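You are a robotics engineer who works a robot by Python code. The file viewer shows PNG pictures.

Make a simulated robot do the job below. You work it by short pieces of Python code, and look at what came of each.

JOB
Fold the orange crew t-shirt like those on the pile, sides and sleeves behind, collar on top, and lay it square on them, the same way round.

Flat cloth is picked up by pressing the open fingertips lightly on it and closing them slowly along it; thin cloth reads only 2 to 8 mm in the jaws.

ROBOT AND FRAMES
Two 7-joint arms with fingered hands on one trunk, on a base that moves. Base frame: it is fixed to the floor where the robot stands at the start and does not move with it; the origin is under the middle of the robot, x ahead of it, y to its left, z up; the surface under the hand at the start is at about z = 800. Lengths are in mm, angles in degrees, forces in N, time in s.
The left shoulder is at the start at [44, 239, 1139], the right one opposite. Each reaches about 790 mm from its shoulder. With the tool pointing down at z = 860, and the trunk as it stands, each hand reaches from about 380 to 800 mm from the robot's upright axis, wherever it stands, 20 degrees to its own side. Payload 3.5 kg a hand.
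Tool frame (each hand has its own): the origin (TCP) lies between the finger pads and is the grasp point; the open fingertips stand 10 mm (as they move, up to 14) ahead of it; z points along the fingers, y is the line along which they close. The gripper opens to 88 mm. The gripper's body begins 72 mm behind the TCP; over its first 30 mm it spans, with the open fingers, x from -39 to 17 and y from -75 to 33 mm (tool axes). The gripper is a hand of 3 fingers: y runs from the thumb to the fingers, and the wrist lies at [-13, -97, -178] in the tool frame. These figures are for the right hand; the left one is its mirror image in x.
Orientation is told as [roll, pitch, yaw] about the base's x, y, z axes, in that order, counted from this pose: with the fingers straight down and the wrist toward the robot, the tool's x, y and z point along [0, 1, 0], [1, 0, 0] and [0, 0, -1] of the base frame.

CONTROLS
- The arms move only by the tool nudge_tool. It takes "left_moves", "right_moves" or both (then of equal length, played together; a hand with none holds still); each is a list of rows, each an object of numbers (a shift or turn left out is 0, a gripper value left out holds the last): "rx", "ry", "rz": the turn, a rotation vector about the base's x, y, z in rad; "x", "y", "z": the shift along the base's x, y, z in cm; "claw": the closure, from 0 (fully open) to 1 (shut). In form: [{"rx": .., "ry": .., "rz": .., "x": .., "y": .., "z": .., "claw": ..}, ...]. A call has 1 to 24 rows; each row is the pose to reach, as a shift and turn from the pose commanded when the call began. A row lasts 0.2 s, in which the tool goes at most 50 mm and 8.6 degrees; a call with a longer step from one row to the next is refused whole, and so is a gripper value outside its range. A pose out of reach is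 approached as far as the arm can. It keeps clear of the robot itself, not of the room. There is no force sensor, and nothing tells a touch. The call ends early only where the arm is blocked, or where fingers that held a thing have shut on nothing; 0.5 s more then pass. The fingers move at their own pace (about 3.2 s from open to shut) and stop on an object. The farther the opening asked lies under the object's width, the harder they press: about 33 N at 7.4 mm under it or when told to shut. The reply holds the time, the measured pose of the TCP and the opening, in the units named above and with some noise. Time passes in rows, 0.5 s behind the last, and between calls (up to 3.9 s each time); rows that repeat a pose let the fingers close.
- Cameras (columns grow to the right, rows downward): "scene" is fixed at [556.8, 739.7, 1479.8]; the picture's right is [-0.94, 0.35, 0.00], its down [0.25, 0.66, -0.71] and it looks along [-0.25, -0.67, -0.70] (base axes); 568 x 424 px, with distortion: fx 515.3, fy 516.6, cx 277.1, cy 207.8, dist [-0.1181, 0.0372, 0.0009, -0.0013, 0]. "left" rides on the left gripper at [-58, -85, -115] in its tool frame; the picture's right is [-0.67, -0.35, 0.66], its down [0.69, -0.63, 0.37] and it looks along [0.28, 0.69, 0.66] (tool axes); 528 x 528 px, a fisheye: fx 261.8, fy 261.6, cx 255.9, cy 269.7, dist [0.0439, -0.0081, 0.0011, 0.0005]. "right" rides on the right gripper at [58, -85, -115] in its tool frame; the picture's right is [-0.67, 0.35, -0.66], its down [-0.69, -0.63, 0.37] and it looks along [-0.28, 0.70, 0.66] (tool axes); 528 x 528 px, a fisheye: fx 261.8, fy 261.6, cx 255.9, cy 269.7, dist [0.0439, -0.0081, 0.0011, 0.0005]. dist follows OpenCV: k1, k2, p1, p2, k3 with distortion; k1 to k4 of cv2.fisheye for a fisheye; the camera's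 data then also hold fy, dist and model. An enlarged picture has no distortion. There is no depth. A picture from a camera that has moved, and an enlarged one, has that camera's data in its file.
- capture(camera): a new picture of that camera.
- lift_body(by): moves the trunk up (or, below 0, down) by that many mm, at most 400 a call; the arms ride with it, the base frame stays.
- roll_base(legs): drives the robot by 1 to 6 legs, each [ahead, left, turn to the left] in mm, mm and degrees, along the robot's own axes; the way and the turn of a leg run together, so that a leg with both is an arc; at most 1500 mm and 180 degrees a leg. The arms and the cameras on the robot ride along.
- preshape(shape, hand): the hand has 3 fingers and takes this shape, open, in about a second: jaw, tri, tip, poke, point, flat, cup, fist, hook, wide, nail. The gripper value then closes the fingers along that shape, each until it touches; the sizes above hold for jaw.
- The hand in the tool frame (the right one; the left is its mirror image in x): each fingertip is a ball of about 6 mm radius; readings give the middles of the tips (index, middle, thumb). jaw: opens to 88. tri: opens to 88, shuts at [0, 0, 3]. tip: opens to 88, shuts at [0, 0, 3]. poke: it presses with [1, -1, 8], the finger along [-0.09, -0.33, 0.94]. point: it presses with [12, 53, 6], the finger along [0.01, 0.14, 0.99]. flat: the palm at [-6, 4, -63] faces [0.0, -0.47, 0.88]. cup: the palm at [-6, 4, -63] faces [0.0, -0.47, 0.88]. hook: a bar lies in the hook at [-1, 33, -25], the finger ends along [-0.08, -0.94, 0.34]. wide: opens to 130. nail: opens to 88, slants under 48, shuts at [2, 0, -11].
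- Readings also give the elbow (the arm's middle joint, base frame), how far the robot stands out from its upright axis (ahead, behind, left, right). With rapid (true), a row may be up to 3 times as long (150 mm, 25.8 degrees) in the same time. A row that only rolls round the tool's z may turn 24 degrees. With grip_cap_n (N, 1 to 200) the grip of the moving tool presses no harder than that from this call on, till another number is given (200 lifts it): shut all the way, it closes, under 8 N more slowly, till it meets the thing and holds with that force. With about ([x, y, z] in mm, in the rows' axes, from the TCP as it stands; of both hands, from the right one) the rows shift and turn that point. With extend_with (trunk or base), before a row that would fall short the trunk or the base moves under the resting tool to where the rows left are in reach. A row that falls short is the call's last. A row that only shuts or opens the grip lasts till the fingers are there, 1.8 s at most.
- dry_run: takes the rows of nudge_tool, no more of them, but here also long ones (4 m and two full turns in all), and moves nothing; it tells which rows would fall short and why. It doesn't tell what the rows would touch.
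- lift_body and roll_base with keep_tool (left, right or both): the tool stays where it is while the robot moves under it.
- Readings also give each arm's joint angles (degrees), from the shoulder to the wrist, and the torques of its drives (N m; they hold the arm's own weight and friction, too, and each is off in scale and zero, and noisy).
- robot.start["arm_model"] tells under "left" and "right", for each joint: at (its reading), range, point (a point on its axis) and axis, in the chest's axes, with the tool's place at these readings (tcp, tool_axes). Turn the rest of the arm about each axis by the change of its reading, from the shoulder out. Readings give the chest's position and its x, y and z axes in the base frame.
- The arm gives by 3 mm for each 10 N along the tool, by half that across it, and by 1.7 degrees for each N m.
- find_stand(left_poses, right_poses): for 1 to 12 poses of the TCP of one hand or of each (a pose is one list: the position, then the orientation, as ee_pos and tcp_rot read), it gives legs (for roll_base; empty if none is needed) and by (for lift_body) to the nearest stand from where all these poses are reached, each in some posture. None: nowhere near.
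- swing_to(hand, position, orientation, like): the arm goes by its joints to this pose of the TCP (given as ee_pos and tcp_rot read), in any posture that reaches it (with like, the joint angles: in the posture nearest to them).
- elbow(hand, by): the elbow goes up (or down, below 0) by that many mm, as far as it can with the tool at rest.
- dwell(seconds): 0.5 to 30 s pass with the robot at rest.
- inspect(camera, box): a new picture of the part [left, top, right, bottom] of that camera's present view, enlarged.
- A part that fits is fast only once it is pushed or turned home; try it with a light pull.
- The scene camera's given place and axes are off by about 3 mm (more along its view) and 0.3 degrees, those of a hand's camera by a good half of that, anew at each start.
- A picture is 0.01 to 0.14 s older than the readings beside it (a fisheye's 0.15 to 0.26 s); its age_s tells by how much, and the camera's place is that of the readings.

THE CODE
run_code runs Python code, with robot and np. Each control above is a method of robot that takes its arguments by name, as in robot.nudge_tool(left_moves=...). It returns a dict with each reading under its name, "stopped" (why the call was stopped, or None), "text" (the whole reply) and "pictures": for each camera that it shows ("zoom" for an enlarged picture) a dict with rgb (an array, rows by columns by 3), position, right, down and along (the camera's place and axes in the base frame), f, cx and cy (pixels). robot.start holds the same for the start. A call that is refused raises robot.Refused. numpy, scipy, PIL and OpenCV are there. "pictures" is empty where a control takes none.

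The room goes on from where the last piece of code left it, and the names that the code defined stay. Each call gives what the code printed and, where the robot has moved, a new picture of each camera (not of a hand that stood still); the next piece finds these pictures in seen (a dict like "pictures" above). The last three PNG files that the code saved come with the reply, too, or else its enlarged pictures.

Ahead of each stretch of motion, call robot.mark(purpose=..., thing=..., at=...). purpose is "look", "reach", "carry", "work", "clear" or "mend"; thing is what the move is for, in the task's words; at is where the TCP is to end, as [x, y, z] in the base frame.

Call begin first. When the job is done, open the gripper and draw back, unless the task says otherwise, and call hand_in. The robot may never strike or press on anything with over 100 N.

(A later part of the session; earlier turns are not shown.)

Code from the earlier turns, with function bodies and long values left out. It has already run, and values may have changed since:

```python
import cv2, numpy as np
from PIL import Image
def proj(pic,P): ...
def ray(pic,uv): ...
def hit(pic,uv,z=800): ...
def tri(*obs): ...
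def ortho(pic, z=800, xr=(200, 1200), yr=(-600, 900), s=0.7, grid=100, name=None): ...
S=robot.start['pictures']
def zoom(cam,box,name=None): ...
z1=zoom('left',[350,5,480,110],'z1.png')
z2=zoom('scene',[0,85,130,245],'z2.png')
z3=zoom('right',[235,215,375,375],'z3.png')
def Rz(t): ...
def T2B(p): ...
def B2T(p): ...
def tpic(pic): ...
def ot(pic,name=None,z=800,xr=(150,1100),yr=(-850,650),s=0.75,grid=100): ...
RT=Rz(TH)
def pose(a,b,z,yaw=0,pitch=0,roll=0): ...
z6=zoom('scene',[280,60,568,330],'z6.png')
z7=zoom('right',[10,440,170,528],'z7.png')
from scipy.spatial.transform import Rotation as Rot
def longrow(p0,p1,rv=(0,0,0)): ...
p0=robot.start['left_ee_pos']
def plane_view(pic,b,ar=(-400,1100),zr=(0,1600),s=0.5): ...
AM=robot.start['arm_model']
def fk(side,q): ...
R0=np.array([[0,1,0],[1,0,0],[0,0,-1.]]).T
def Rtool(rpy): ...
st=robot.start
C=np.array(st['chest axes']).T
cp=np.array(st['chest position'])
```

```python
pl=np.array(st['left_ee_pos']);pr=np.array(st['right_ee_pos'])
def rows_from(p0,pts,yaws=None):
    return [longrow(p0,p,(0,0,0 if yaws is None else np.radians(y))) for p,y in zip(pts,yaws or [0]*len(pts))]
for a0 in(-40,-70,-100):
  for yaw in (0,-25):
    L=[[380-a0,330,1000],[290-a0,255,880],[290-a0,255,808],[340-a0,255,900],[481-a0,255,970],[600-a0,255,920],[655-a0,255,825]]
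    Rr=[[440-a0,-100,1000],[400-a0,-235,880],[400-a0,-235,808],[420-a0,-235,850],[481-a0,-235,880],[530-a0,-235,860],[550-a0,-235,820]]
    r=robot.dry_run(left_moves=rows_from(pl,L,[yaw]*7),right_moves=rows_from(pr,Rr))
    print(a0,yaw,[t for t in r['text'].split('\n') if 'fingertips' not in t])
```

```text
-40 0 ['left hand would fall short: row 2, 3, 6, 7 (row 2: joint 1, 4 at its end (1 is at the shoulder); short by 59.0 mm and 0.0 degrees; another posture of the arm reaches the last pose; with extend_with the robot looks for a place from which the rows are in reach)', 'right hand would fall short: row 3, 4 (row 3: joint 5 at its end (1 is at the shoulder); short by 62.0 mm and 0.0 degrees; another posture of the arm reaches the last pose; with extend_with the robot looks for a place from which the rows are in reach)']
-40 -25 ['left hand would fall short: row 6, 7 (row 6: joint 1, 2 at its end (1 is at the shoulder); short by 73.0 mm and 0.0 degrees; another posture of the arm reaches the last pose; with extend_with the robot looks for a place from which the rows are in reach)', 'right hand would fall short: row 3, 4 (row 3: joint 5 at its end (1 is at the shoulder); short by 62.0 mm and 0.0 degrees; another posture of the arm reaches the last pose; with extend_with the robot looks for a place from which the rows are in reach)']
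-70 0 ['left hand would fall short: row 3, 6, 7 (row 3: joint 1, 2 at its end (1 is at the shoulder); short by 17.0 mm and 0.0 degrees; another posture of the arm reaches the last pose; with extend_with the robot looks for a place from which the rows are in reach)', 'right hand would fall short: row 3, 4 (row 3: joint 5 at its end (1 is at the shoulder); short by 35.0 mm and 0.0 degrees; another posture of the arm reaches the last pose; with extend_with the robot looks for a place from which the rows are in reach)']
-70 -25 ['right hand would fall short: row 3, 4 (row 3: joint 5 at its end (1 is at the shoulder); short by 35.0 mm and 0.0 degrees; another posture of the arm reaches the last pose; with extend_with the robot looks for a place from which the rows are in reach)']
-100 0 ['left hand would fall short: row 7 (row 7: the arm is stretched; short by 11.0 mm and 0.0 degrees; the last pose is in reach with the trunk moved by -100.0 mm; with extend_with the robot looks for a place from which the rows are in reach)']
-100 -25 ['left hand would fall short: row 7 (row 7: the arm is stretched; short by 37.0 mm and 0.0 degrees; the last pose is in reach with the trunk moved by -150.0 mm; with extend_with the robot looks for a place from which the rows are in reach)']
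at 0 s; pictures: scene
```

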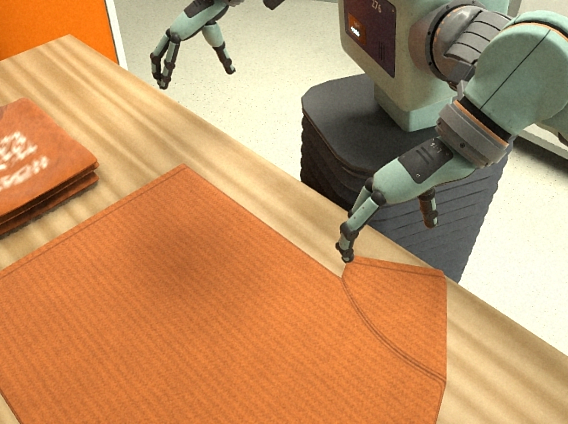

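```python
from scipy.optimize import least_squares
LIM=np.array(AM['left']['range'])
def ik(side,p,R,q0,w=0.02):
    q=np.array(q0,float)
    for it in range(80):
        P,Rc,pts,ax=fk(side,q)
        e=np.r_[p-P,Rot.from_matrix(R@Rc.T).as_rotvec()*200]
        if np.linalg.norm(e)<0.1:break
        J=np.vstack([np.cross(ax,P-pts).T,ax.T*200])
        dq=J.T@np.linalg.solve(J@J.T+100*np.eye(6),e)
        dq=np.degrees(dq);dq*=min(1,15/np.abs(dq).max())
        q=np.clip(q+dq,LIM[:,0],LIM[:,1])
    return q,np.linalg.norm(e)
rng=np.random.default_rng(0)
def postures(side,p,rpy,C=C,cp=cp,n=60):
    pc=C.T@(np.array(p,float)-cp);Rc=C.T@Rtool(rpy);out=[]
    for i in range(n):
        q,e=ik(side,pc,Rc,rng.uniform(LIM[:,0],LIM[:,1]))
        if e<1:
            el=C@fk(side,q)[2][3]+cp
            out.append((np.minimum(q-LIM[:,0],LIM[:,1]-q).min(),q,el))
    return sorted(out,key=lambda t:-t[0])
for side,p in(('left',[370,255,808]),('left',[730,255,825]),('right',[480,-235,808]),('right',[630,-235,820])):
    print(side,p)
    for m,q,el in postures(side,p,[0,0,0])[:10]:print('  ',round(m),np.round(q),np.round(el))
```

```text
left [370, 255, 808]
   6 [  -1.   -4.    8.  138.   39. -111.   28.] [ 34. 223. 833.]
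   6 [ -1.  -3.   8. 138. 147. 111. 136.] [ 33. 228. 833.]
   6 [  -0.   -9.   10.  138.   38. -112.   23.] [ 38. 201. 835.]
   6 [   0.  -10.   11.  138.   38. -112.   22.] [ 39. 196. 836.]
   6 [   1.  -13.   13.  138.   36. -112.   19.] [ 43. 180. 838.]
   6 [   1.  -14.   14.  138.   36. -112.   17.] [ 45. 173. 840.]
   6 [  8.  59. -26. 138.  47. -91.  84.] [ 92. 490. 966.]
   5 [ 14.  67. -34. 139.  45. -87.  91.] [ 114.  507. 1001.]
   5 [  2. -18.  16. 138. 142. 112. 120.] [ 50. 155. 844.]
   5 [ 102.   70. -141.  139.   24.  -69.  149.] [ 285.  446. 1211.]
left [730, 255, 825]
   34 [ 83.  36. -87.  36.  95. -42.  37.] [ 363.  314. 1090.]
   34 [ 79.  36. -74.  36.  85. -47.  37.] [ 359.  316. 1075.]
   34 [  87.   36. -103.   36.  107.  -37.   35.] [ 368.  308. 1105.]
   34 [ 73.  33. -54.  36.  72. -54.  35.] [ 354.  313. 1054.]
   34 [ 71.  30. -41.  36.  63. -58.  32.] [ 351.  307. 1041.]
   34 [ 68.  11.  26.  36.  14. -67.  11.] [ 347.  242. 1011.]
   34 [ 68.  26. -26.  36.  53. -62.  29.] [ 348.  296. 1029.]
   34 [ 67.  13.  17.  36.  21. -67.  15.] [ 346.  253. 1011.]
   34 [ 67.  14.  15.  36.  22. -67.  15.] [ 346.  254. 1011.]
   34 [ 67.  24. -16.  36.  46. -64.  26.] [ 347.  288. 1022.]
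right [480, -235, 808]
   27 [  18.   15.   -3.  117.   42. -106.   47.] [ 137. -309.  850.]
   26 [ 21.  37. -18. 118.  50. -98.  66.] [ 158. -405.  900.]
   26 [ 26.  47. -28. 118.  52. -93.  75.] [ 175. -440.  938.]
   25 [ 49.  67. -62. 119.  51. -76.  96.] [ 230. -481. 1055.]
   25 [  89.   69. -111.  119.   43.  -59.  119.] [ 290. -449. 1168.]
   23 [  98.   65. -124.  119.   39.  -55.  128.] [ 305. -428. 1195.]
   20 [ 100.   64. -127.  119.   38.  -54.  130.] [ 309. -422. 1202.]
   6 [  23.  -17.   21.  118.   24. -106.   13.] [ 145. -151.  858.]
   5 [ 18.  21.  -7. 117. 159. 105. 166.] [ 141. -337.  859.]
   0 [  26.  -23.   27.  118.   20. -104.    6.] [ 151. -124.  870.]
right [630, -235, 820]
   62 [ 59.  49. -54.  82.  61. -68.  67.] [ 297. -408. 1031.]
   62 [ 62.  51. -58.  82.  62. -66.  69.] [ 301. -411. 1043.]
   62 [ 63.  52. -60.  82.  62. -65.  70.] [ 302. -412. 1048.]
   60 [ 78.  56. -87.  82.  65. -52.  79.] [ 323. -408. 1111.]
   51 [ 44.  28. -16.  81.  48. -87.  49.] [ 269. -344.  937.]
   44 [ 43.  21.  -7.  81.  42. -90.  42.] [ 265. -314.  919.]
   41 [  90.   55. -106.   82.   66.  -42.   85.] [ 337. -390. 1152.]
   28 [ 44.   5.  12.  81.  29. -93.  27.] [ 261. -244.  904.]
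   24 [  82.   56.  -92.   82. -140.   49. -126.] [ 327. -404. 1122.]
   19 [ 46.  -3.  24.  81. 145.  92. 143.] [ 264. -204.  908.]
at 0 s; pictures: none, as the robot has not moved
```

```python
last=dict(robot.start)
def keep(r,show=True):
    global last
    for k,v in r.items():
        if k not in('pictures','text'): last[k]=v
    if r.get('stopped'):print('STOPPED',r['stopped'])
    if show:state()
    return r
def state():
    for s in('left','right'):
        print(s,'T',np.round(B2T(last[s+'_ee_pos']),1),'rot',last[s+'_tcp_rot'],'w',last[s+'_width'],'q',np.round(last[s+'_joint angles']),'elb',np.round(B2T(last[s+'_elbow'])))
    x,y,h=last['robot x, y, heading'];print('base T',np.round(B2T([x,y,0])[:2],1),h,'chest',np.round(B2T(last['chest position'])),'bow',round(np.degrees(np.arcsin(-last['chest axes'][0][2])),1),'t',last['clock'])
def leg_to(a,b,head=24.6):
    x,y,h=last['robot x, y, heading'];d=Rz(-np.radians(h))@(T2B([a,b,0])-[x,y,0]);t=np.radians(head-h)
    if abs(t)>1e-3:
        V=np.array([[np.sin(t),-(1-np.cos(t))],[1-np.cos(t),np.sin(t)]])/t;d=np.linalg.solve(V,d[:2])
    return [float(d[0]),float(d[1]),float(head-h)]
def mark(purpose,thing,pT): robot.mark(purpose=purpose,thing=thing,at=[float(v) for v in T2B(pT)])
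SH='orange crew t-shirt'
mark('reach',SH,[285,243,810])
r=keep(robot.roll_base(legs=[leg_to(-85,-10)]))
print(r['text'])
```

```text
left T [ 250.6  443.8 1099.5] rot [-0.1, 0.2, 24.0] w 87.7 q [ -34.   81.   73.  124.  124. -100.   51.] elb [ -89.  529. 1139.]
right T [ 350.9   73.8 1096.8] rot [-0.1, 0.4, 24.0] w 87.7 q [ 129.   30.  -84.  102. -127.  100. -110.] elb [ 245. -224. 1321.]
base T [-85.1 -10.3] 24.1 chest [ -65.   -6. 1139.] bow 8.9 t 1.8
clock: 1.8
left_ee_pos: [43.1, 507.8, 1099.5]
left_tcp_rot: [-0.1, 0.2, 24.0]
left_width: 87.7
left_shape: jaw
left_fingertips: [[-4.8, 49.5, 2.3], [9.0, 49.1, 3.3], [-0.1, -49.8, 1.0]]
left_joint angles: [-33.7, 80.7, 72.8, 124.5, 124.4, -100.4, 51.2]
left_joint torques: [0.29, 8.79, 7.63, -1.14, -0.05, 0.35, 0.01]
left_elbow: [-301.0, 444.0, 1139.0]
right_ee_pos: [288.3, 213.2, 1096.8]
right_tcp_rot: [-0.1, 0.4, 24.0]
right_width: 87.7
right_shape: jaw
right_fingertips: [[5.4, 48.6, 1.6], [-9.2, 49.8, 2.1], [-0.3, -50.2, 1.4]]
right_joint angles: [129.3, 30.4, -84.4, 102.1, -126.9, 100.3, -110.2]
right_joint torques: [10.53, 5.23, 6.39, -2.29, -0.5, -0.01, 0.04]
right_elbow: [316.0, -102.0, 1321.0]
trunk travel left (down, up): [-216.0, 238.0]
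robot x, y, heading: [-73.1, -44.8, 24.1]
stands out: [500.0, 260.0, 600.0, 300.0]
chest position: [-56.5, -32.4, 1139.1]
chest axes: [[0.9024, 0.4024, -0.1539], [-0.4076, 0.9132, -0.0021], [0.1397, 0.0646, 0.9881]]
at 2 s; pictures: scene, right, left
```

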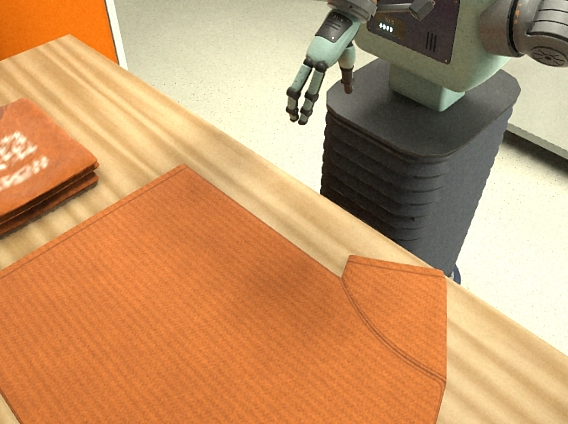

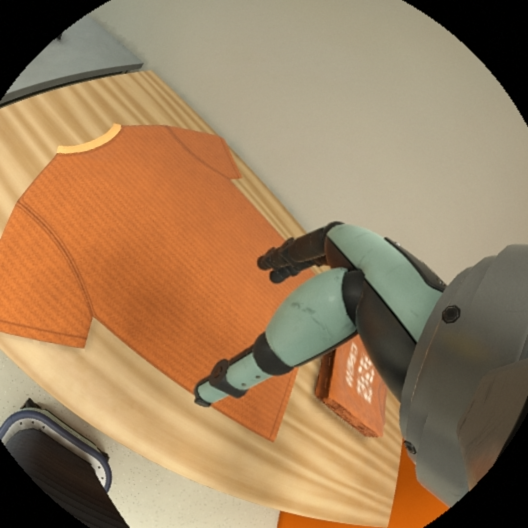

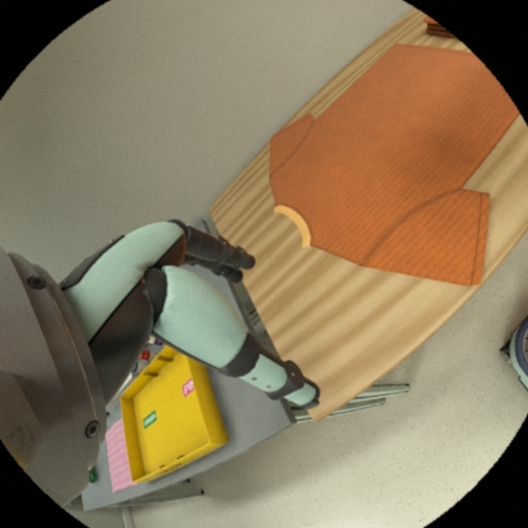

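```python
P1=dict(seen)
kw=dict(xr=(200,1050),yr=(-400,500),s=1.0,grid=50)
ot(P1['left'],'a.png',z=802,**kw);ot(P1['right'],'b.png',z=802,**kw);ot(P1['scene'],'c.png',z=802,**kw)
```

```text
at 2 s; pictures: a.png, b.png, c.png
```

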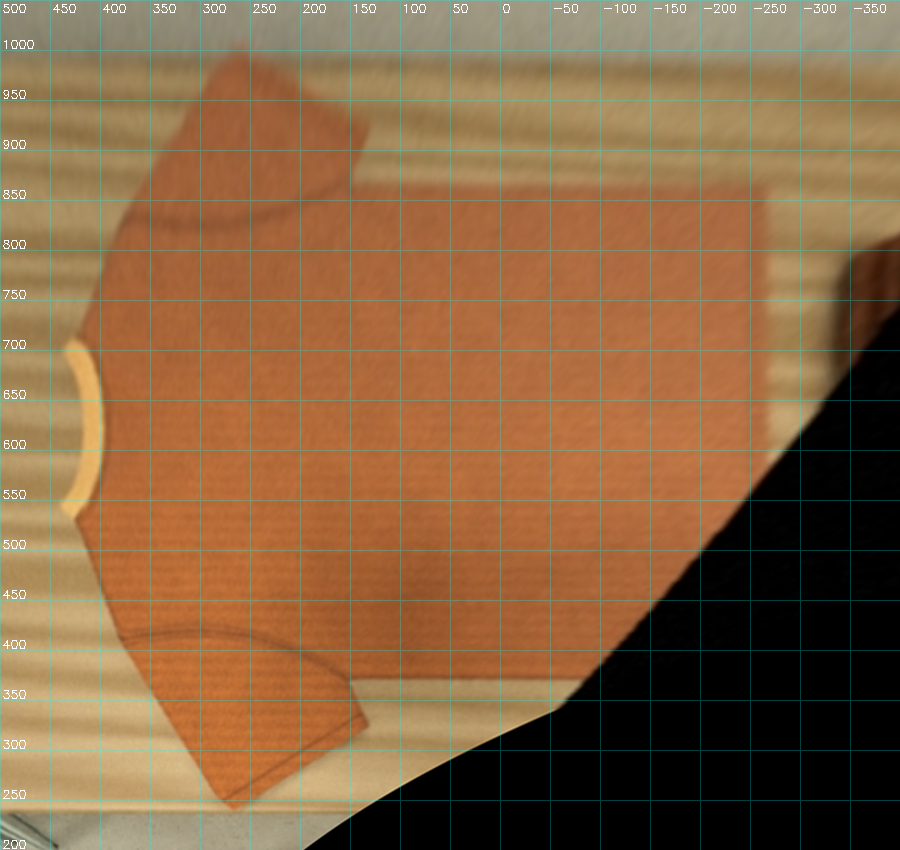

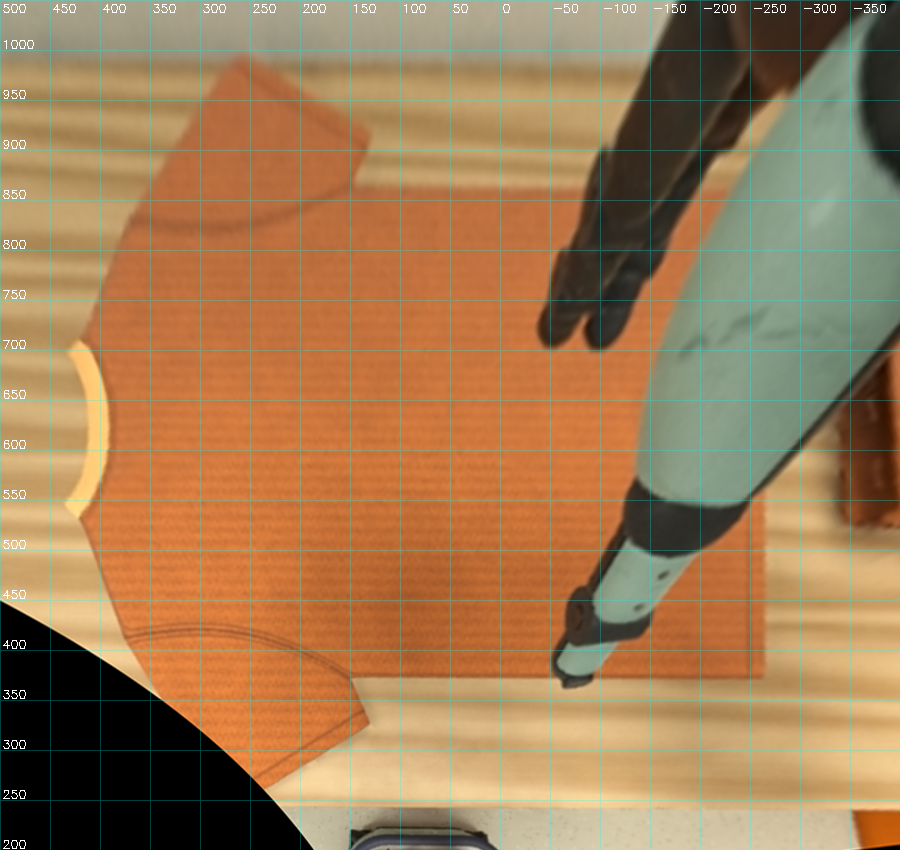

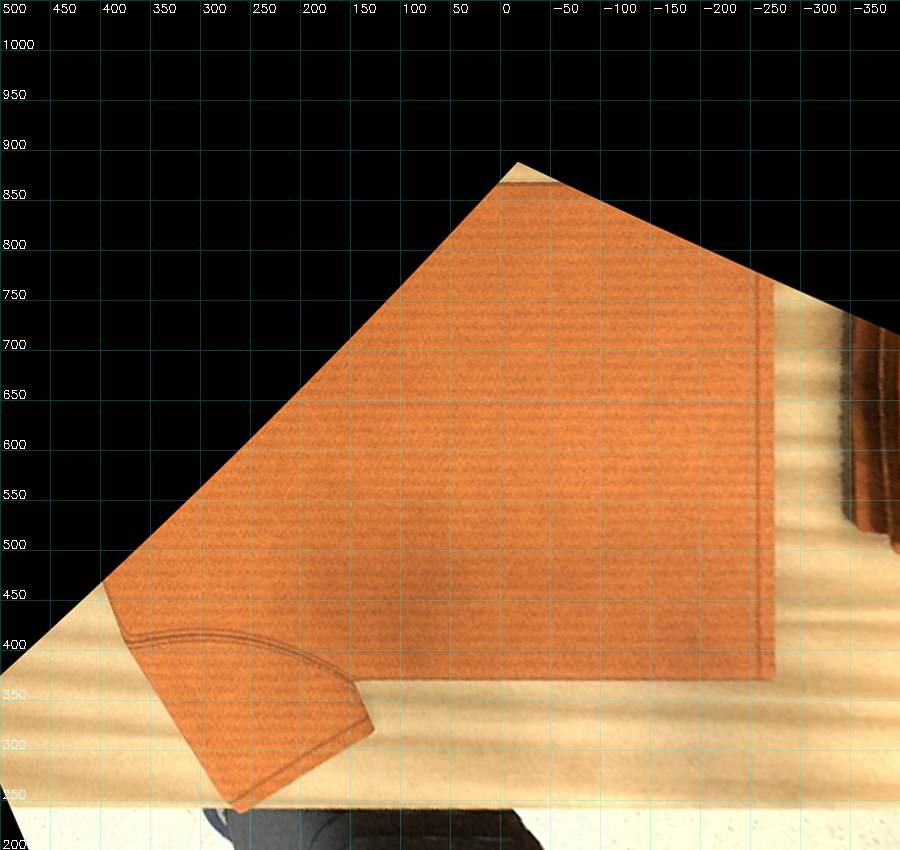

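```python
kp=dict(xr=(450,850),yr=(-760,-300),s=1.5,grid=50)
z9=zoom('right',[305,315,405,445])
ims=[ot(p,z=846,**kp) for p in (z1,z2,z3,z9)]
Image.fromarray(np.vstack([np.hstack(ims[:2]),np.hstack(ims[2:])])).save('a.png')
def cur(s): return B2T(last[s+'_ee_pos'])
def mkrows(s,pts,claws=None,rpys=None,base=None):
    # pts in table frame; rpys [roll,pitch,yaw] in table frame
    p0=np.array(last[s+'_ee_pos']) if base is None else base[0]
    Rc=Rtool(last[s+'_tcp_rot']) if base is None else base[1]
    out=[]
    for i,p in enumerate(pts):
        Rn=RT@Rtool([0,0,0] if rpys is None else rpys[i])
        row=longrow(p0,T2B(p),Rot.from_matrix(Rn@Rc.T).as_rotvec())
        if claws is not None and claws[i] is not None: row['claw']=float(claws[i])
        out.append({k:float(v) for k,v in row.items()})
    return out
def dry(L=None,R=None):
    kw={}
    if L:kw['left_moves']=L
    if R:kw['right_moves']=R
    r=robot.dry_run(**kw);print([t for t in r['text'].split('\n') if 'fingertips' not in t]);return r
L=[[290,300,950],[285,248,860],[285,248,808],[340,248,900],[481,248,970],[600,248,920],[650,248,825]]
Rr=[[390,-180,950],[400,-245,860],[400,-245,808],[420,-245,850],[481,-245,880],[530,-245,860],[550,-245,820]]
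dry(mkrows('left',L),mkrows('right',Rr));
```

```text
['left hand would fall short: row 3, 6, 7 (row 3: joint 1, 2 at its end (1 is at the shoulder); short by 14.0 mm and 0.0 degrees; another posture of the arm reaches the last pose; with extend_with the robot looks for a place from which the rows are in reach)', 'right hand would fall short: row 3 (row 3: joint 5 at its end (1 is at the shoulder); short by 23.0 mm and 0.0 degrees; another posture of the arm reaches the last pose; with extend_with the robot looks for a place from which the rows are in reach)']
at 2 s; pictures: scene, a.png
```

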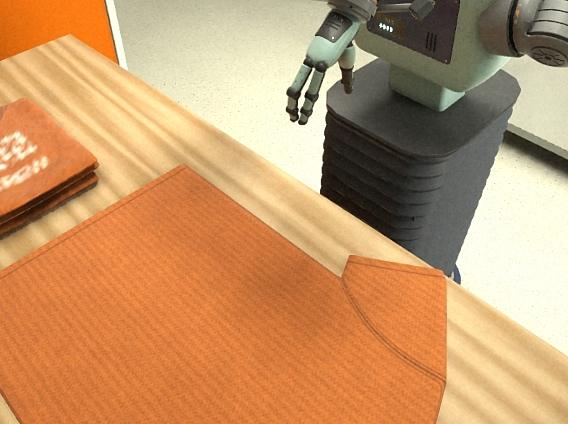

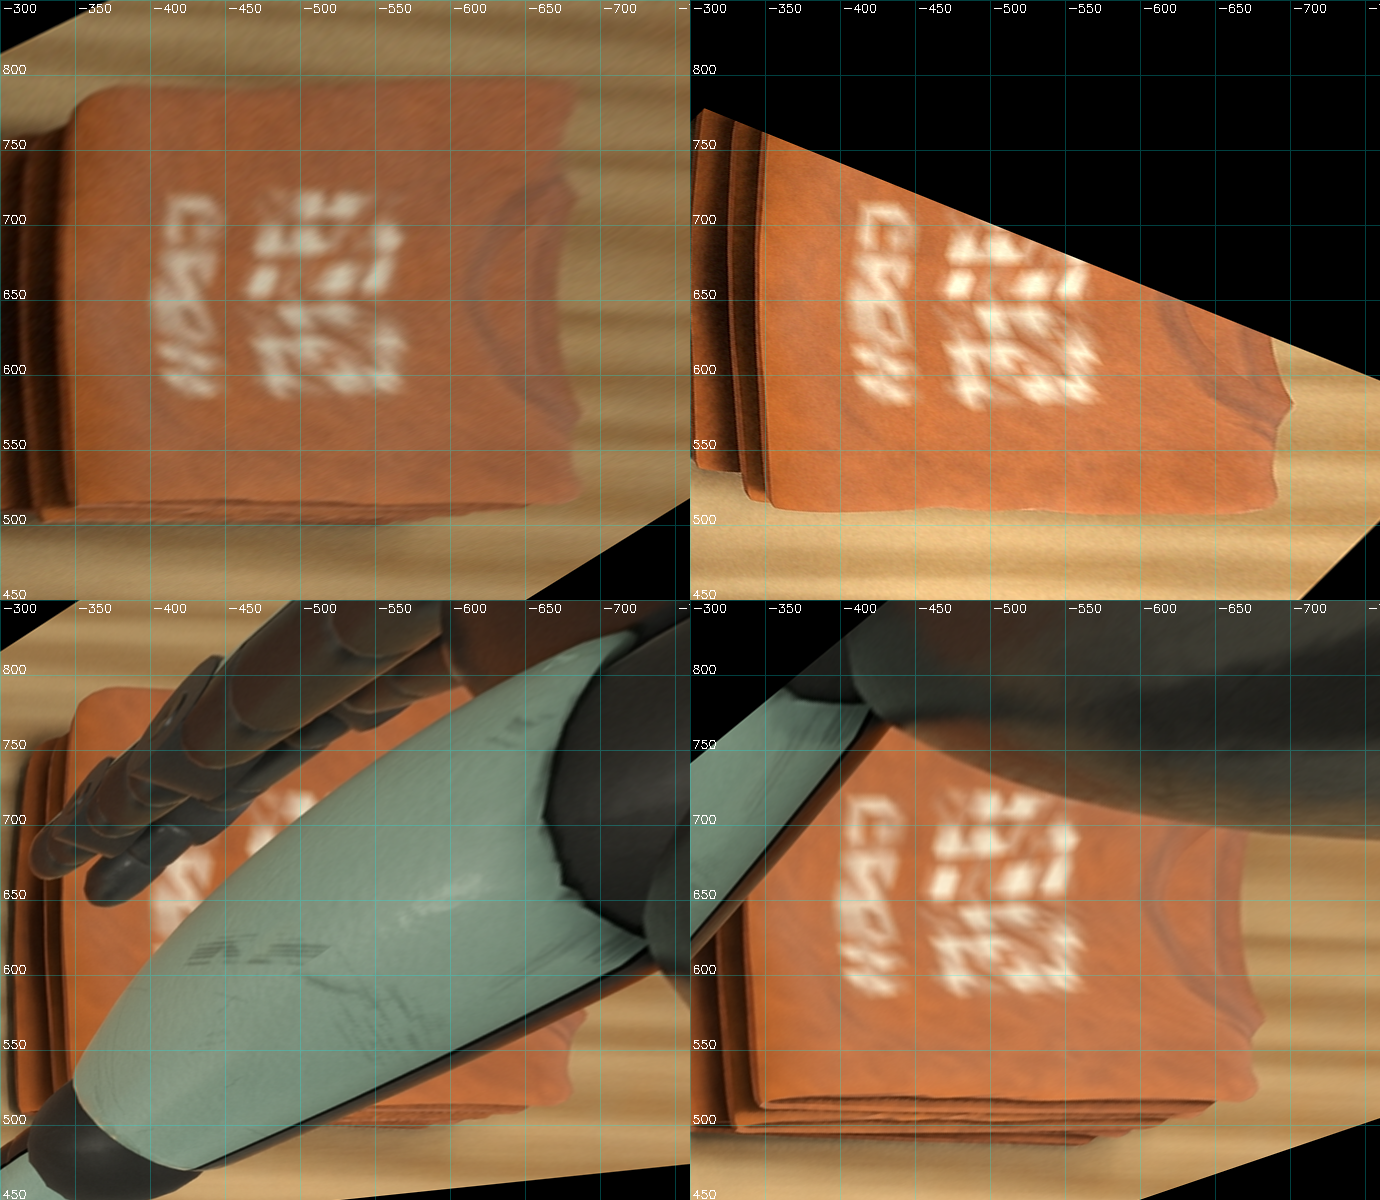

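```python
def chestT():
    return RT.T@np.array(last['chest axes']).T, B2T(last['chest position'])
Ct,ct=chestT()
for side,p in(('left',[315,248,880]),('left',[285,248,850]),('left',[285,248,808]),('right',[400,-245,880])):
    print(side,p)
    ps=postures(side,p,[0,0,0],Ct,ct,n=150)
    ps=[t for t in ps if t[2][2]>950 and t[0]>0.5]
    for m,q,el in sorted(ps,key=lambda t:t[2][2])[::max(1,len(ps)//10)]:print('  ',round(m),np.round(q),np.round(el))
```

```text
left [315, 248, 880]
   3 [  16.   58.  -15.  141.   67. -107.   87.] [ 50. 477. 972.]
   3 [ 20.  67. -22. 141.  66. -99.  92.] [  62.  498. 1016.]
   3 [ 26.  75. -31. 141.  64. -93.  96.] [  73.  509. 1055.]
   2 [ 28.  76. -33. 142.  64. -91.  97.] [  76.  510. 1063.]
   2 [ 29.  78. -35. 142.  63. -90.  98.] [  79.  512. 1072.]
   2 [ 35.  82. -42. 142.  62. -86. 100.] [  86.  513. 1094.]
   1 [ 67.  89. -80. 143.  54. -75. 110.] [ 114.  505. 1167.]
   1 [ 80.  90. -95. 143.  51. -71. 114.] [ 123.  498. 1188.]
   7 [-59. 137.  42. 136.  46. -56. 125.] [ 134.  448. 1259.]
   2 [ 118.   80. -141.  142.   38.  -61.  131.] [ 162.  454. 1263.]
   3 [-49. 144.  29. 136.  40. -50. 135.] [ 148.  418. 1288.]
left [285, 248, 850]
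   4 [-60. 143.  34. 139.  33. -59. 141.] [ 155.  431. 1257.]
   2 [-58. 145.  31. 139.  31. -58. 145.] [ 160.  422. 1264.]
   1 [-57. 146.  29. 139.  31. -58. 146.] [ 162.  418. 1267.]
left [285, 248, 808]
   5 [  5.  55. -22. 139.  47. -93.  81.] [ -3. 473. 952.]
   5 [  5.  57. -23. 139.  47. -92.  82.] [  0. 476. 957.]
   5 [  7.  60. -25. 139.  46. -91.  84.] [  8. 484. 969.]
   5 [ 13.  68. -34. 139.  45. -86.  93.] [  33.  502. 1008.]
   4 [ 14.  69. -35. 140.  45. -86.  93.] [  36.  503. 1012.]
   4 [ 14.  69. -36. 140.  45. -86.  94.] [  36.  503. 1013.]
   4 [ 15.  69. -36. 140.  45. -86.  94.] [  37.  503. 1014.]
   4 [ 19.  73. -42. 140.  44. -84.  98.] [  49.  508. 1032.]
   4 [ 30.  79. -55. 140.  41. -80. 106.] [  75.  512. 1068.]
   3 [ 43.  82. -71. 141.  38. -77. 113.] [  98.  510. 1097.]
   3 [ 54.  83. -83. 141.  36. -76. 118.] [ 114.  505. 1117.]
   3 [  81.   81. -115.  141.   30.  -72.  131.] [ 155.  484. 1164.]
   3 [  82.   81. -117.  141.   29.  -72.  132.] [ 158.  482. 1167.]
   4 [ 104.   70. -143.  140.   22.  -70.  151.] [ 207.  435. 1214.]
   3 [ 104.   69. -144.  140.   22.  -70.  152.] [ 209.  432. 1216.]
   3 [ 104.   69. -144.  140.   22.  -70.  152.] [ 209.  432. 1216.]
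   3 [ 104.   69. -144.  140.   22.  -70.  152.] [ 209.  431. 1216.]
   3 [ 105.   69. -144.  140.   22.  -70.  152.] [ 210.  431. 1216.]
right [400, -245, 880]
   21 [  31.   47.  -20.  123.   66. -109.   79.] [ 115. -446.  950.]
   21 [ 38.  58. -32. 123.  67. -98.  86.] [ 127. -479. 1004.]
   20 [ 43.  64. -40. 124.  67. -93.  89.] [ 135. -490. 1036.]
   20 [ 60.  73. -62. 124.  65. -80.  96.] [ 152. -498. 1105.]
   4 [  64.   75.  -68.  124. -160.   77. -126.] [ 157. -497. 1121.]
   5 [  66.   75.  -69.  124. -159.   77. -125.] [ 158. -496. 1124.]
   6 [  72.   76.  -77.  125. -158.   74. -121.] [ 163. -494. 1141.]
   19 [ 82.  77. -89. 125.  61. -69. 104.] [ 170. -488. 1168.]
   7 [  89.   76.  -98.  125. -157.   65. -109.] [ 176. -481. 1187.]
   20 [ 105.   73. -118.  124.   54.  -57.  114.] [ 190. -459. 1229.]
   13 [ 117.   68. -134.  124.   48.  -50.  123.] [ 203. -428. 1266.]
   4 [ 124.   62. -143.  123.   43.  -44.  132.] [ 212. -401. 1290.]
   3 [ 124.   61. -144.  123.   42.  -44.  133.] [ 213. -398. 1292.]
at 2 s; pictures: none, as the robot has not moved
```

```python
def ikT(side,p,rpy,q0):
    Ct,ct=chestT();return ik(side,Ct.T@(np.array(p,float)-ct),Ct.T@Rtool(rpy),q0)
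def swing(side,p,rpy,like):
    return keep(robot.swing_to(hand=side,position=[float(v) for v in T2B(p)],orientation=[rpy[0],rpy[1],rpy[2]+24.6],like=[float(v) for v in like]))
ql,e=ikT('left',[335,250,900],[0,0,0],[30,76,-35,138,64,-90,96]);print(np.round(ql),e)
qr,e=ikT('right',[395,-248,900],[0,0,0],[55,72,-55,124,65,-84,94]);print(np.round(qr),e)
Ct,ct=chestT()
for s,q in(('left',ql),('right',qr)):
    q0=np.array(last[s+'_joint angles'])
    print(s,[tuple(np.round(Ct@fk(s,q0+(q-q0)*t)[0]+ct).astype(int).tolist()) for t in np.linspace(0,1,9)])
mark('reach',SH,[395,-248,900]);swing('right',[395,-248,900],[0,0,0],qr)
mark('reach',SH,[335,250,900]);swing('left',[335,250,900],[0,0,0],ql);
```

```text
[ 33.  78. -33. 139.  69. -91.  95.] 0.006157854115168431
[ 56.  74. -54. 126.  69. -85.  95.] 0.0019371436155439065
left [(248, 442, 1102), (266, 431, 1065), (284, 413, 1031), (300, 391, 1001), (314, 364, 974), (324, 336, 951), (332, 306, 931), (335, 277, 914), (335, 250, 900)]
right [(348, 72, 1099), (300, 106, 1077), (274, 133, 1108), (301, 134, 1160), (373, 94, 1184), (449, 20, 1152), (486, -72, 1073), (466, -165, 978), (395, -248, 900)]
left T [ 248.6  442.9 1100.5] rot [0.0, 0.1, 24.0] w 87.7 q [ -34.   81.   73.  124.  125. -101.   51.] elb [ -89.  529. 1138.]
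right T [ 395.4 -247.8  899.6] rot [0.1, -0.1, 24.7] w 88.1 q [ 56.  74. -53. 126.  69. -85.  94.] elb [ 142. -503. 1100.]
base T [-85.  -10.3] 24.0 chest [ -67.   -8. 1138.] bow 8.8 t 5.9
left T [335.  249.6 899.8] rot [-0.1, 0.1, 24.8] w 87.7 q [ 34.  78. -33. 139.  69. -91.  96.] elb [  89.  509. 1081.]
right T [ 395.2 -248.1  899.9] rot [0.1, -0.1, 24.8] w 88.1 q [ 55.  74. -53. 126.  69. -85.  94.] elb [ 140. -503. 1100.]
base T [-85.  -10.3] 24.0 chest [ -66.   -8. 1140.] bow 8.7 t 9.2
at 9 s; pictures: scene, right, left
```

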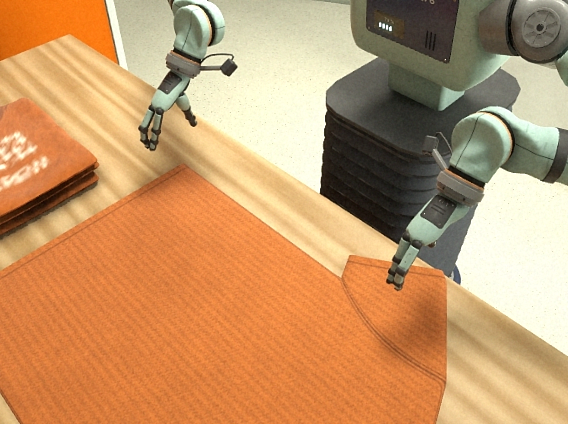

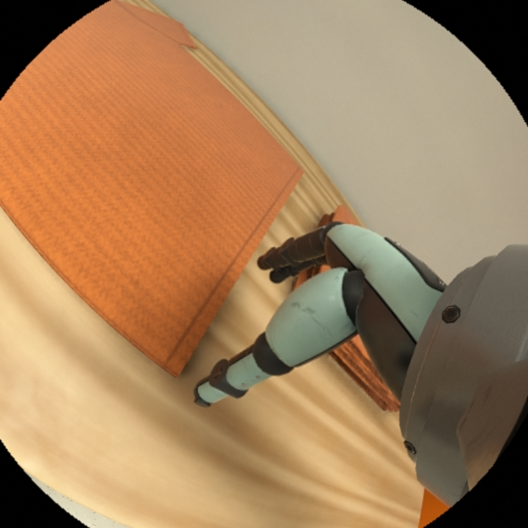

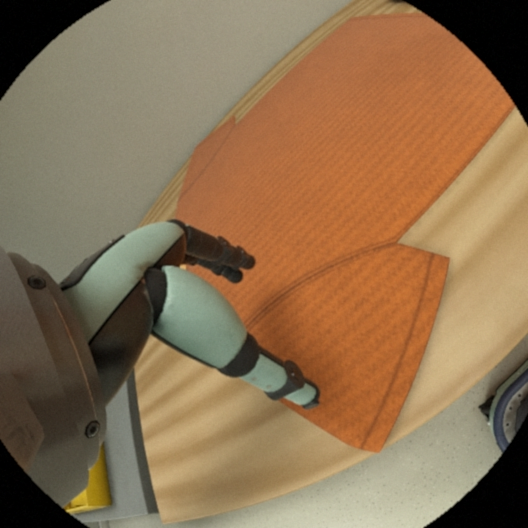

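```python
P2=dict(seen)
def corner(pic,uv,w=5):
    g=cv2.cvtColor(pic['rgb'],cv2.COLOR_RGB2LAB)[...,1].astype('f4')
    c=cv2.cornerSubPix(cv2.GaussianBlur(g,(0,0),0.8),np.array([[uv]],'f4'),(w,w),(-1,-1),(3,30,0.01));return tuple(c.ravel().tolist())
def T3(*obs):
    o=[(tpic(p),corner(p,uv)) for p,uv in obs];r=tri(*o);print(np.round(r[0],1),r[1],[np.round(x[1],1) for x in o]);return r[0]
T3((P2['right'],(178,376)),(P2['scene'],(186,165)),(P1['right'],(275,440)))
T3((P2['left'],(381,452)),(P2['scene'],(445,272)),(P1['left'],(482,285)))
T3((P2['left'],(449,258)),(P2['scene'],(350,255)),(P1['left'],(489,194)),(P1['right'],(84,347)))
T3((P2['right'],(304,170)),(S['right'],(233,199)),(S['left'],(336,113)))
a=ot(P2['left'],z=802,xr=(220,450),yr=(100,400),s=2,grid=50);b=ot(P2['right'],z=802,xr=(300,530),yr=(-350,-100),s=2,grid=50)
Image.fromarray(np.hstack([a,b])).save('a.png')
L=[[300,252,850],[286,252,822],[286,252,808],[305,252,810],[320,252,870],[370,252,930],[481,252,965],[600,252,920],[650,252,825]]
Rr=[[392,-248,850],[390,-248,822],[390,-248,808],[408,-248,810],[415,-248,835],[440,-248,860],[481,-248,875],[530,-248,860],[550,-248,820]]
dry(mkrows('left',L),mkrows('right',Rr));
```

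```text
[ 371.9 -265.5  803.9] [1.9, 4.4, 3.3] [array([175.8, 377.4]), array([183.1, 162.6]), array([273.1, 441.8])]
[239.  264.9 805.7] [2.2, 4.3, 2.4] [array([378.6, 452.3]), array([441.6, 270.1]), array([480.3, 283.8])]
[324.5 130.9 804.5] [2.4, 3.3, 2.1, 2.4] [array([449.3, 257.7]), array([349.2, 254.8]), array([488.5, 193.1]), array([ 83.6, 347.2])]
[ 862.2 -266.4  804.1] [0.4, 0.3, 0.6] [array([303.9, 171.2]), array([233.2, 200.5]), array([336.3, 111.6])]
['every row is in reach']
at 9 s; pictures: scene, a.png
```

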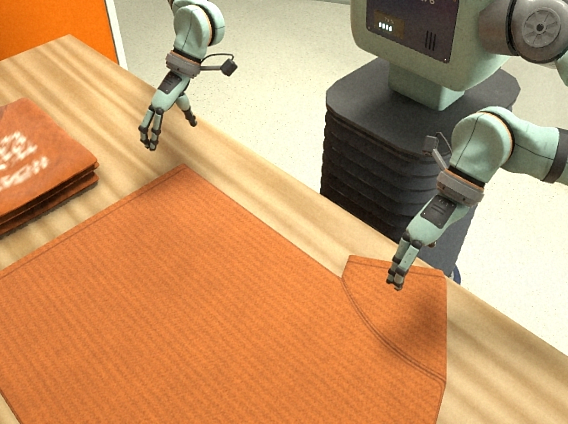

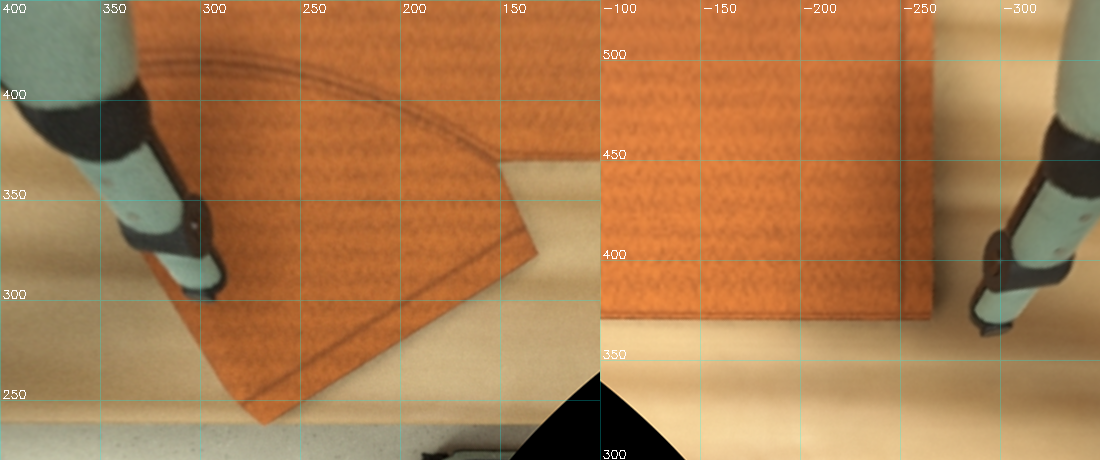

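```python
cmd={'left':[np.array([335,250,900.]),np.zeros(3)],'right':[np.array([395,-248,900.]),np.zeros(3)]}
def sync(*sides):
    for s in sides or('left','right'):
        R=RT.T@Rtool(last[s+'_tcp_rot'])@R0.T
        cmd[s]=[cur(s),Rot.from_matrix(R).as_euler('xyz',degrees=True)]
def build(s,rows):
    # rows: [a,b,z,claw,roll,pitch,yaw] table frame
    rows=np.array(rows,float)
    rp=rows[:,4:7] if rows.shape[1]>4 else np.tile(cmd[s][1],(len(rows),1))
    cl=[None if np.isnan(c) else c for c in rows[:,3]]
    return mkrows(s,rows[:,:3],cl,rp,base=(T2B(cmd[s][0]),RT@Rtool(cmd[s][1]))),[rows[-1,:3].copy(),np.array(rp[-1])]
def go(L=None,R=None,dryrun=False,show=True,**kw):
    new={}
    for s,rows in(('left',L),('right',R)):
        if rows is not None: kw[s+'_moves'],new[s]=build(s,rows)
    if dryrun: return dry(kw.get('left_moves'),kw.get('right_moves'))
    r=keep(robot.nudge_tool(**kw),show)
    cmd.update(new)
    extra=[t for t in r['text'].split('\n') if ':' not in t or 'short' in t or 'stop' in t or 'block' in t]
    if extra:print(extra)
    return r
def tips():
    for s in('left','right'):print(s,'tips',last[s+'_fingertips'],'tq',last[s+'_joint torques'])
mark('reach',SH,[284,254,808])
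L=[[328,251,888,.15],[315,252,870,.3],[302,253,852,.45],[291,254,836,.45],[285,254,826,.45],[283,254,821,.45]]
Rr=[[394,-248,888,.15],[393,-248,870,.3],[392,-248,852,.45],[391,-248,836,.45],[391,-248,826,.45],[391,-248,821,.45]]
go(L,Rr);tips()
```

```text
left T [283.2 254.  821.5] rot [-0.1, 0.1, 24.8] w 42.2 q [ 17.  75. -38. 142.  46. -84.  97.] elb [  42.  513. 1044.]
right T [ 390.9 -247.9  820.7] rot [0.1, -0.1, 24.8] w 43.3 q [ 47.  68. -57. 121.  54. -78.  93.] elb [ 133. -495. 1052.]
base T [-85.  -10.3] 24.0 chest [ -67.   -8. 1140.] bow 8.7 t 10.8
left tips [[-5.1, 27.0, 2.9], [9.0, 28.5, 3.0], [-0.2, -26.3, 2.3]] tq [4.57, 9.82, 6.36, 3.54, -0.33, -0.04, 0.03]
right tips [[4.7, 28.2, 3.1], [-8.7, 29.4, 3.3], [0.3, -26.6, 2.6]] tq [8.1, 5.97, 6.22, 2.51, -0.46, -0.02, 0.11]
at 11 s; pictures: scene, right, left
```

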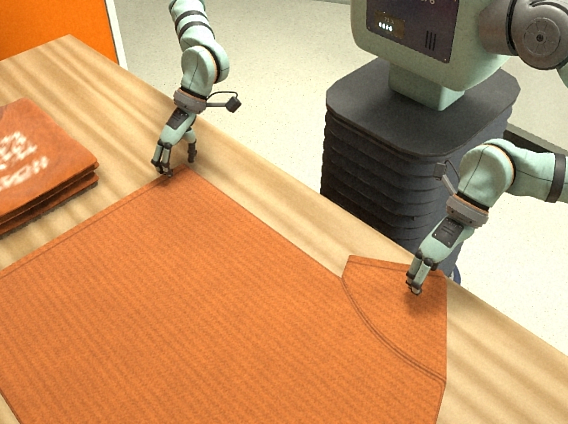

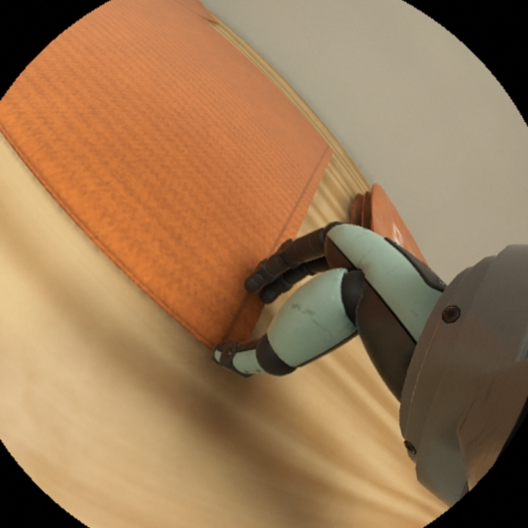

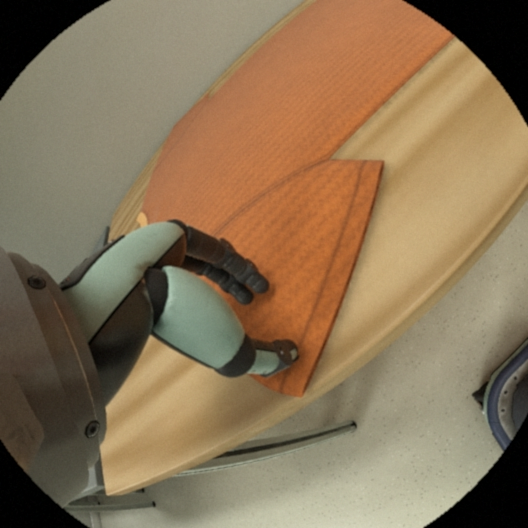

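```python
def force(s,t0):
    Ct,ct=chestT();P,Rc,pts,ax=fk(s,last[s+'_joint angles'])
    J=(np.cross(ax,P-pts)@Ct.T)/1000
    dt=np.array(last[s+'_joint torques'])-t0
    return np.round(np.linalg.lstsq(J,-dt,rcond=None)[0],1)
t0={s:np.array(last[s+'_joint torques']) for s in('left','right')}
go([[283,254,814,.45],[283,254,810,.45],[283,254,808,.45]],[[395,-247,814,.45],[396,-247,810,.45],[396,-247,808,.45]]);tips()
for s in t0:print(s,force(s,t0[s]))
```

```text
left T [283.  253.9 811. ] rot [-0.1, -0.1, 24.8] w 47.7 q [ 16.  74. -39. 140.  44. -83.  96.] elb [  40.  511. 1036.]
right T [ 396.  -247.1  810.8] rot [0.1, -0.6, 24.7] w 47.7 q [ 46.  66. -57. 119.  52. -77.  93.] elb [ 135. -492. 1044.]
base T [-85.  -10.3] 24.0 chest [ -68.   -8. 1140.] bow 8.6 t 12.0
left tips [[-5.1, 30.2, 3.1], [9.3, 30.6, 3.3], [1.4, -30.0, 2.0]] tq [2.72, 8.02, 2.43, 2.09, 0.54, 0.13, -0.04]
right tips [[5.6, 30.3, 3.0], [-9.5, 29.9, 3.0], [0.0, -31.2, 1.6]] tq [4.96, 4.85, 3.5, 1.61, 0.65, 0.07, 0.07]
left [-2.4  3.7 12.8]
right [-0.2 -0.9  8.2]
at 12 s; pictures: scene, right, left
```

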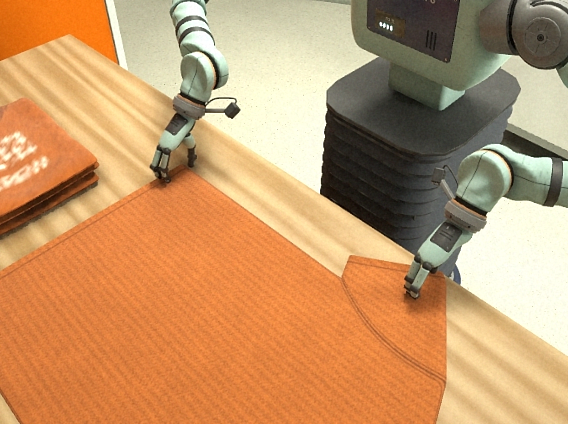

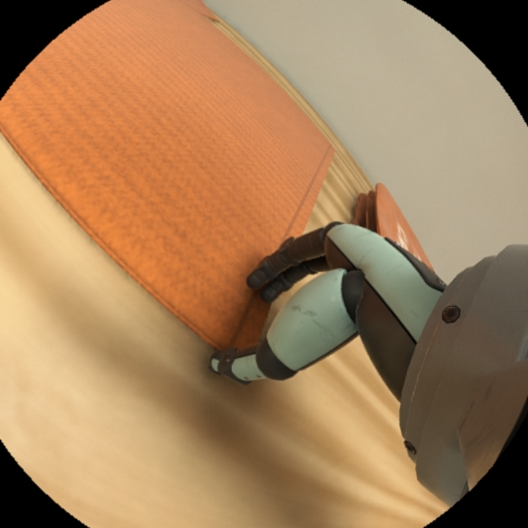

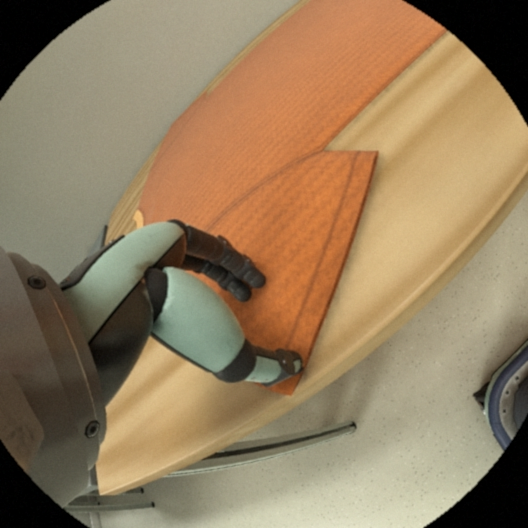

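```python
n=11
L=[[283+20*(i+1)/n,254,809,.45+.55*(i+1)/n] for i in range(n)];L+=[L[-1]]*2
Rr=[[396+20*(i+1)/n,-247,809,.45+.55*(i+1)/n] for i in range(n)];Rr+=[Rr[-1]]*2
go(L,Rr);tips()
zoom('left',[200,240,360,400],'a.png');zoom('right',[170,240,330,400],'b.png');
```

```text
left T [302.6 254.3 810.8] rot [-0.2, 0.0, 24.8] w 5.2 q [ 19.  72. -39. 137.  46. -82.  94.] elb [  51.  507. 1032.]
right T [ 415.6 -247.2  810.4] rot [0.2, -0.3, 24.8] w 4.8 q [ 48.  64. -57. 115.  53. -75.  89.] elb [ 144. -485. 1043.]
base T [-85.  -10.3] 24.0 chest [ -68.   -8. 1140.] bow 8.6 t 15.1
left tips [[-5.5, 9.6, 2.6], [8.8, 6.6, 1.1], [-1.3, -1.1, 0.0]] tq [4.66, 8.98, 4.61, 2.29, -0.02, 0.07, -0.02]
right tips [[5.4, 7.9, 2.3], [-10.1, 6.6, 2.2], [0.6, -1.9, -0.9]] tq [6.8, 5.81, 4.35, 2.09, 0.26, -0.03, 0.01]
at 16 s; pictures: scene, right, left, a.png, b.png
```

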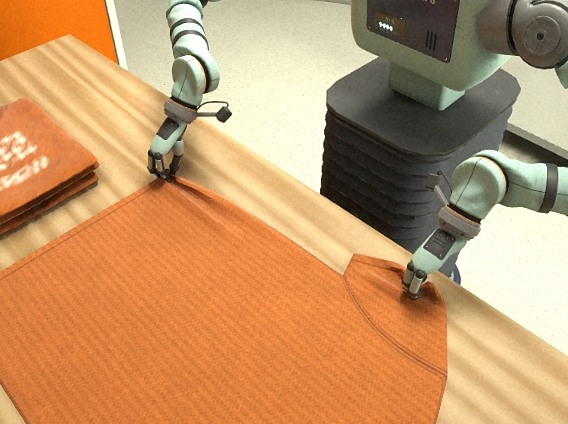

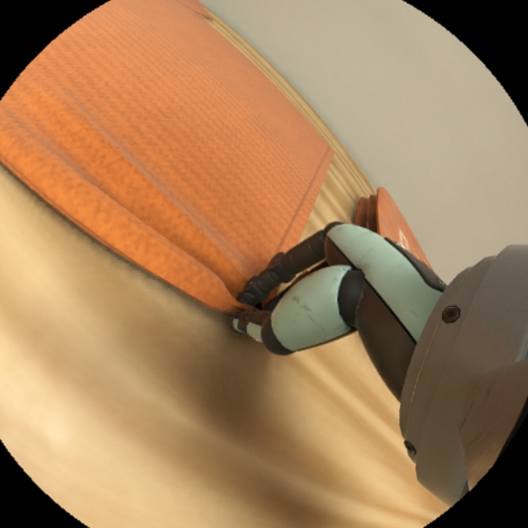

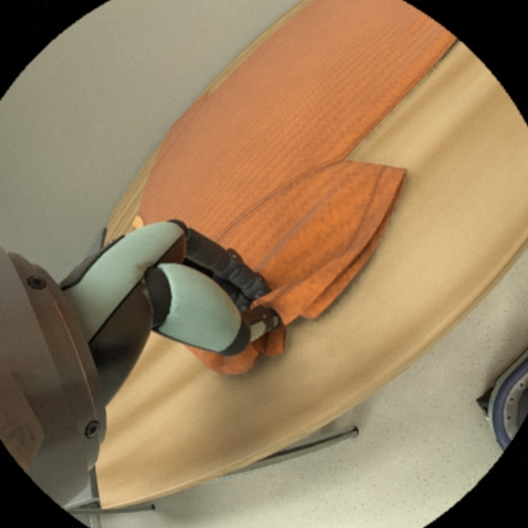

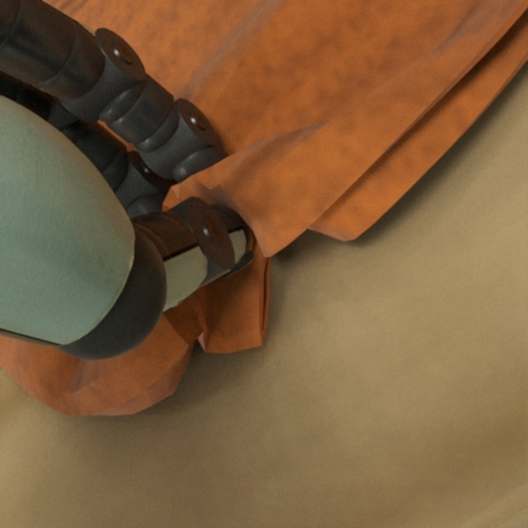

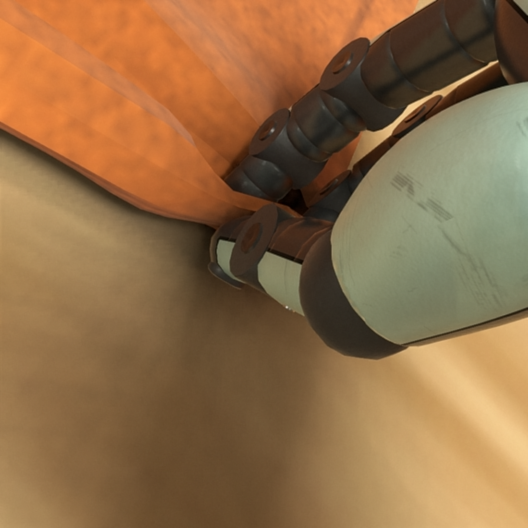

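```python
def ease(n): 
    t=np.arange(1,n+1)/n;return t
mark('work',SH,[636,254,822])
ts=ease(18)
L=[[469.5-166.5*np.cos(np.pi*t),254,809+125*np.sin(np.pi*t)+13*t,1] for t in ts]
Rr=[[471-55*np.cos(np.pi*t),-247,809+45*np.sin(np.pi*t)+12*t,1] for t in ts]
go(L,Rr,dryrun=True)
go(L,Rr)
def views(z=804,kw=dict(xr=(300,1050),yr=(-400,500),s=0.9,grid=50),cams=('scene','left','right')):
    for c,n in zip(cams,'abc'):
        p=robot.capture(camera=c)['pictures'][c];ot(p,n+'.png',z=z,**kw)
views()
```

```text
['every row is in reach']
left T [636.6 253.8 821.9] rot [-0.1, 0.1, 24.8] w 4.1 q [ 66.  35. -42.  46.  63. -61.  38.] elb [ 256.  326. 1032.]
right T [ 526.  -248.1  821.1] rot [0.2, -0.2, 24.7] w 0.0 q [ 60.  54. -58.  89.  61. -68.  72.] elb [ 201. -436. 1044.]
base T [-85.  -10.3] 24.0 chest [ -65.   -8. 1139.] bow 8.8 t 21.2
at 21 s; pictures: scene, right, left, a.png, b.png, c.png
```

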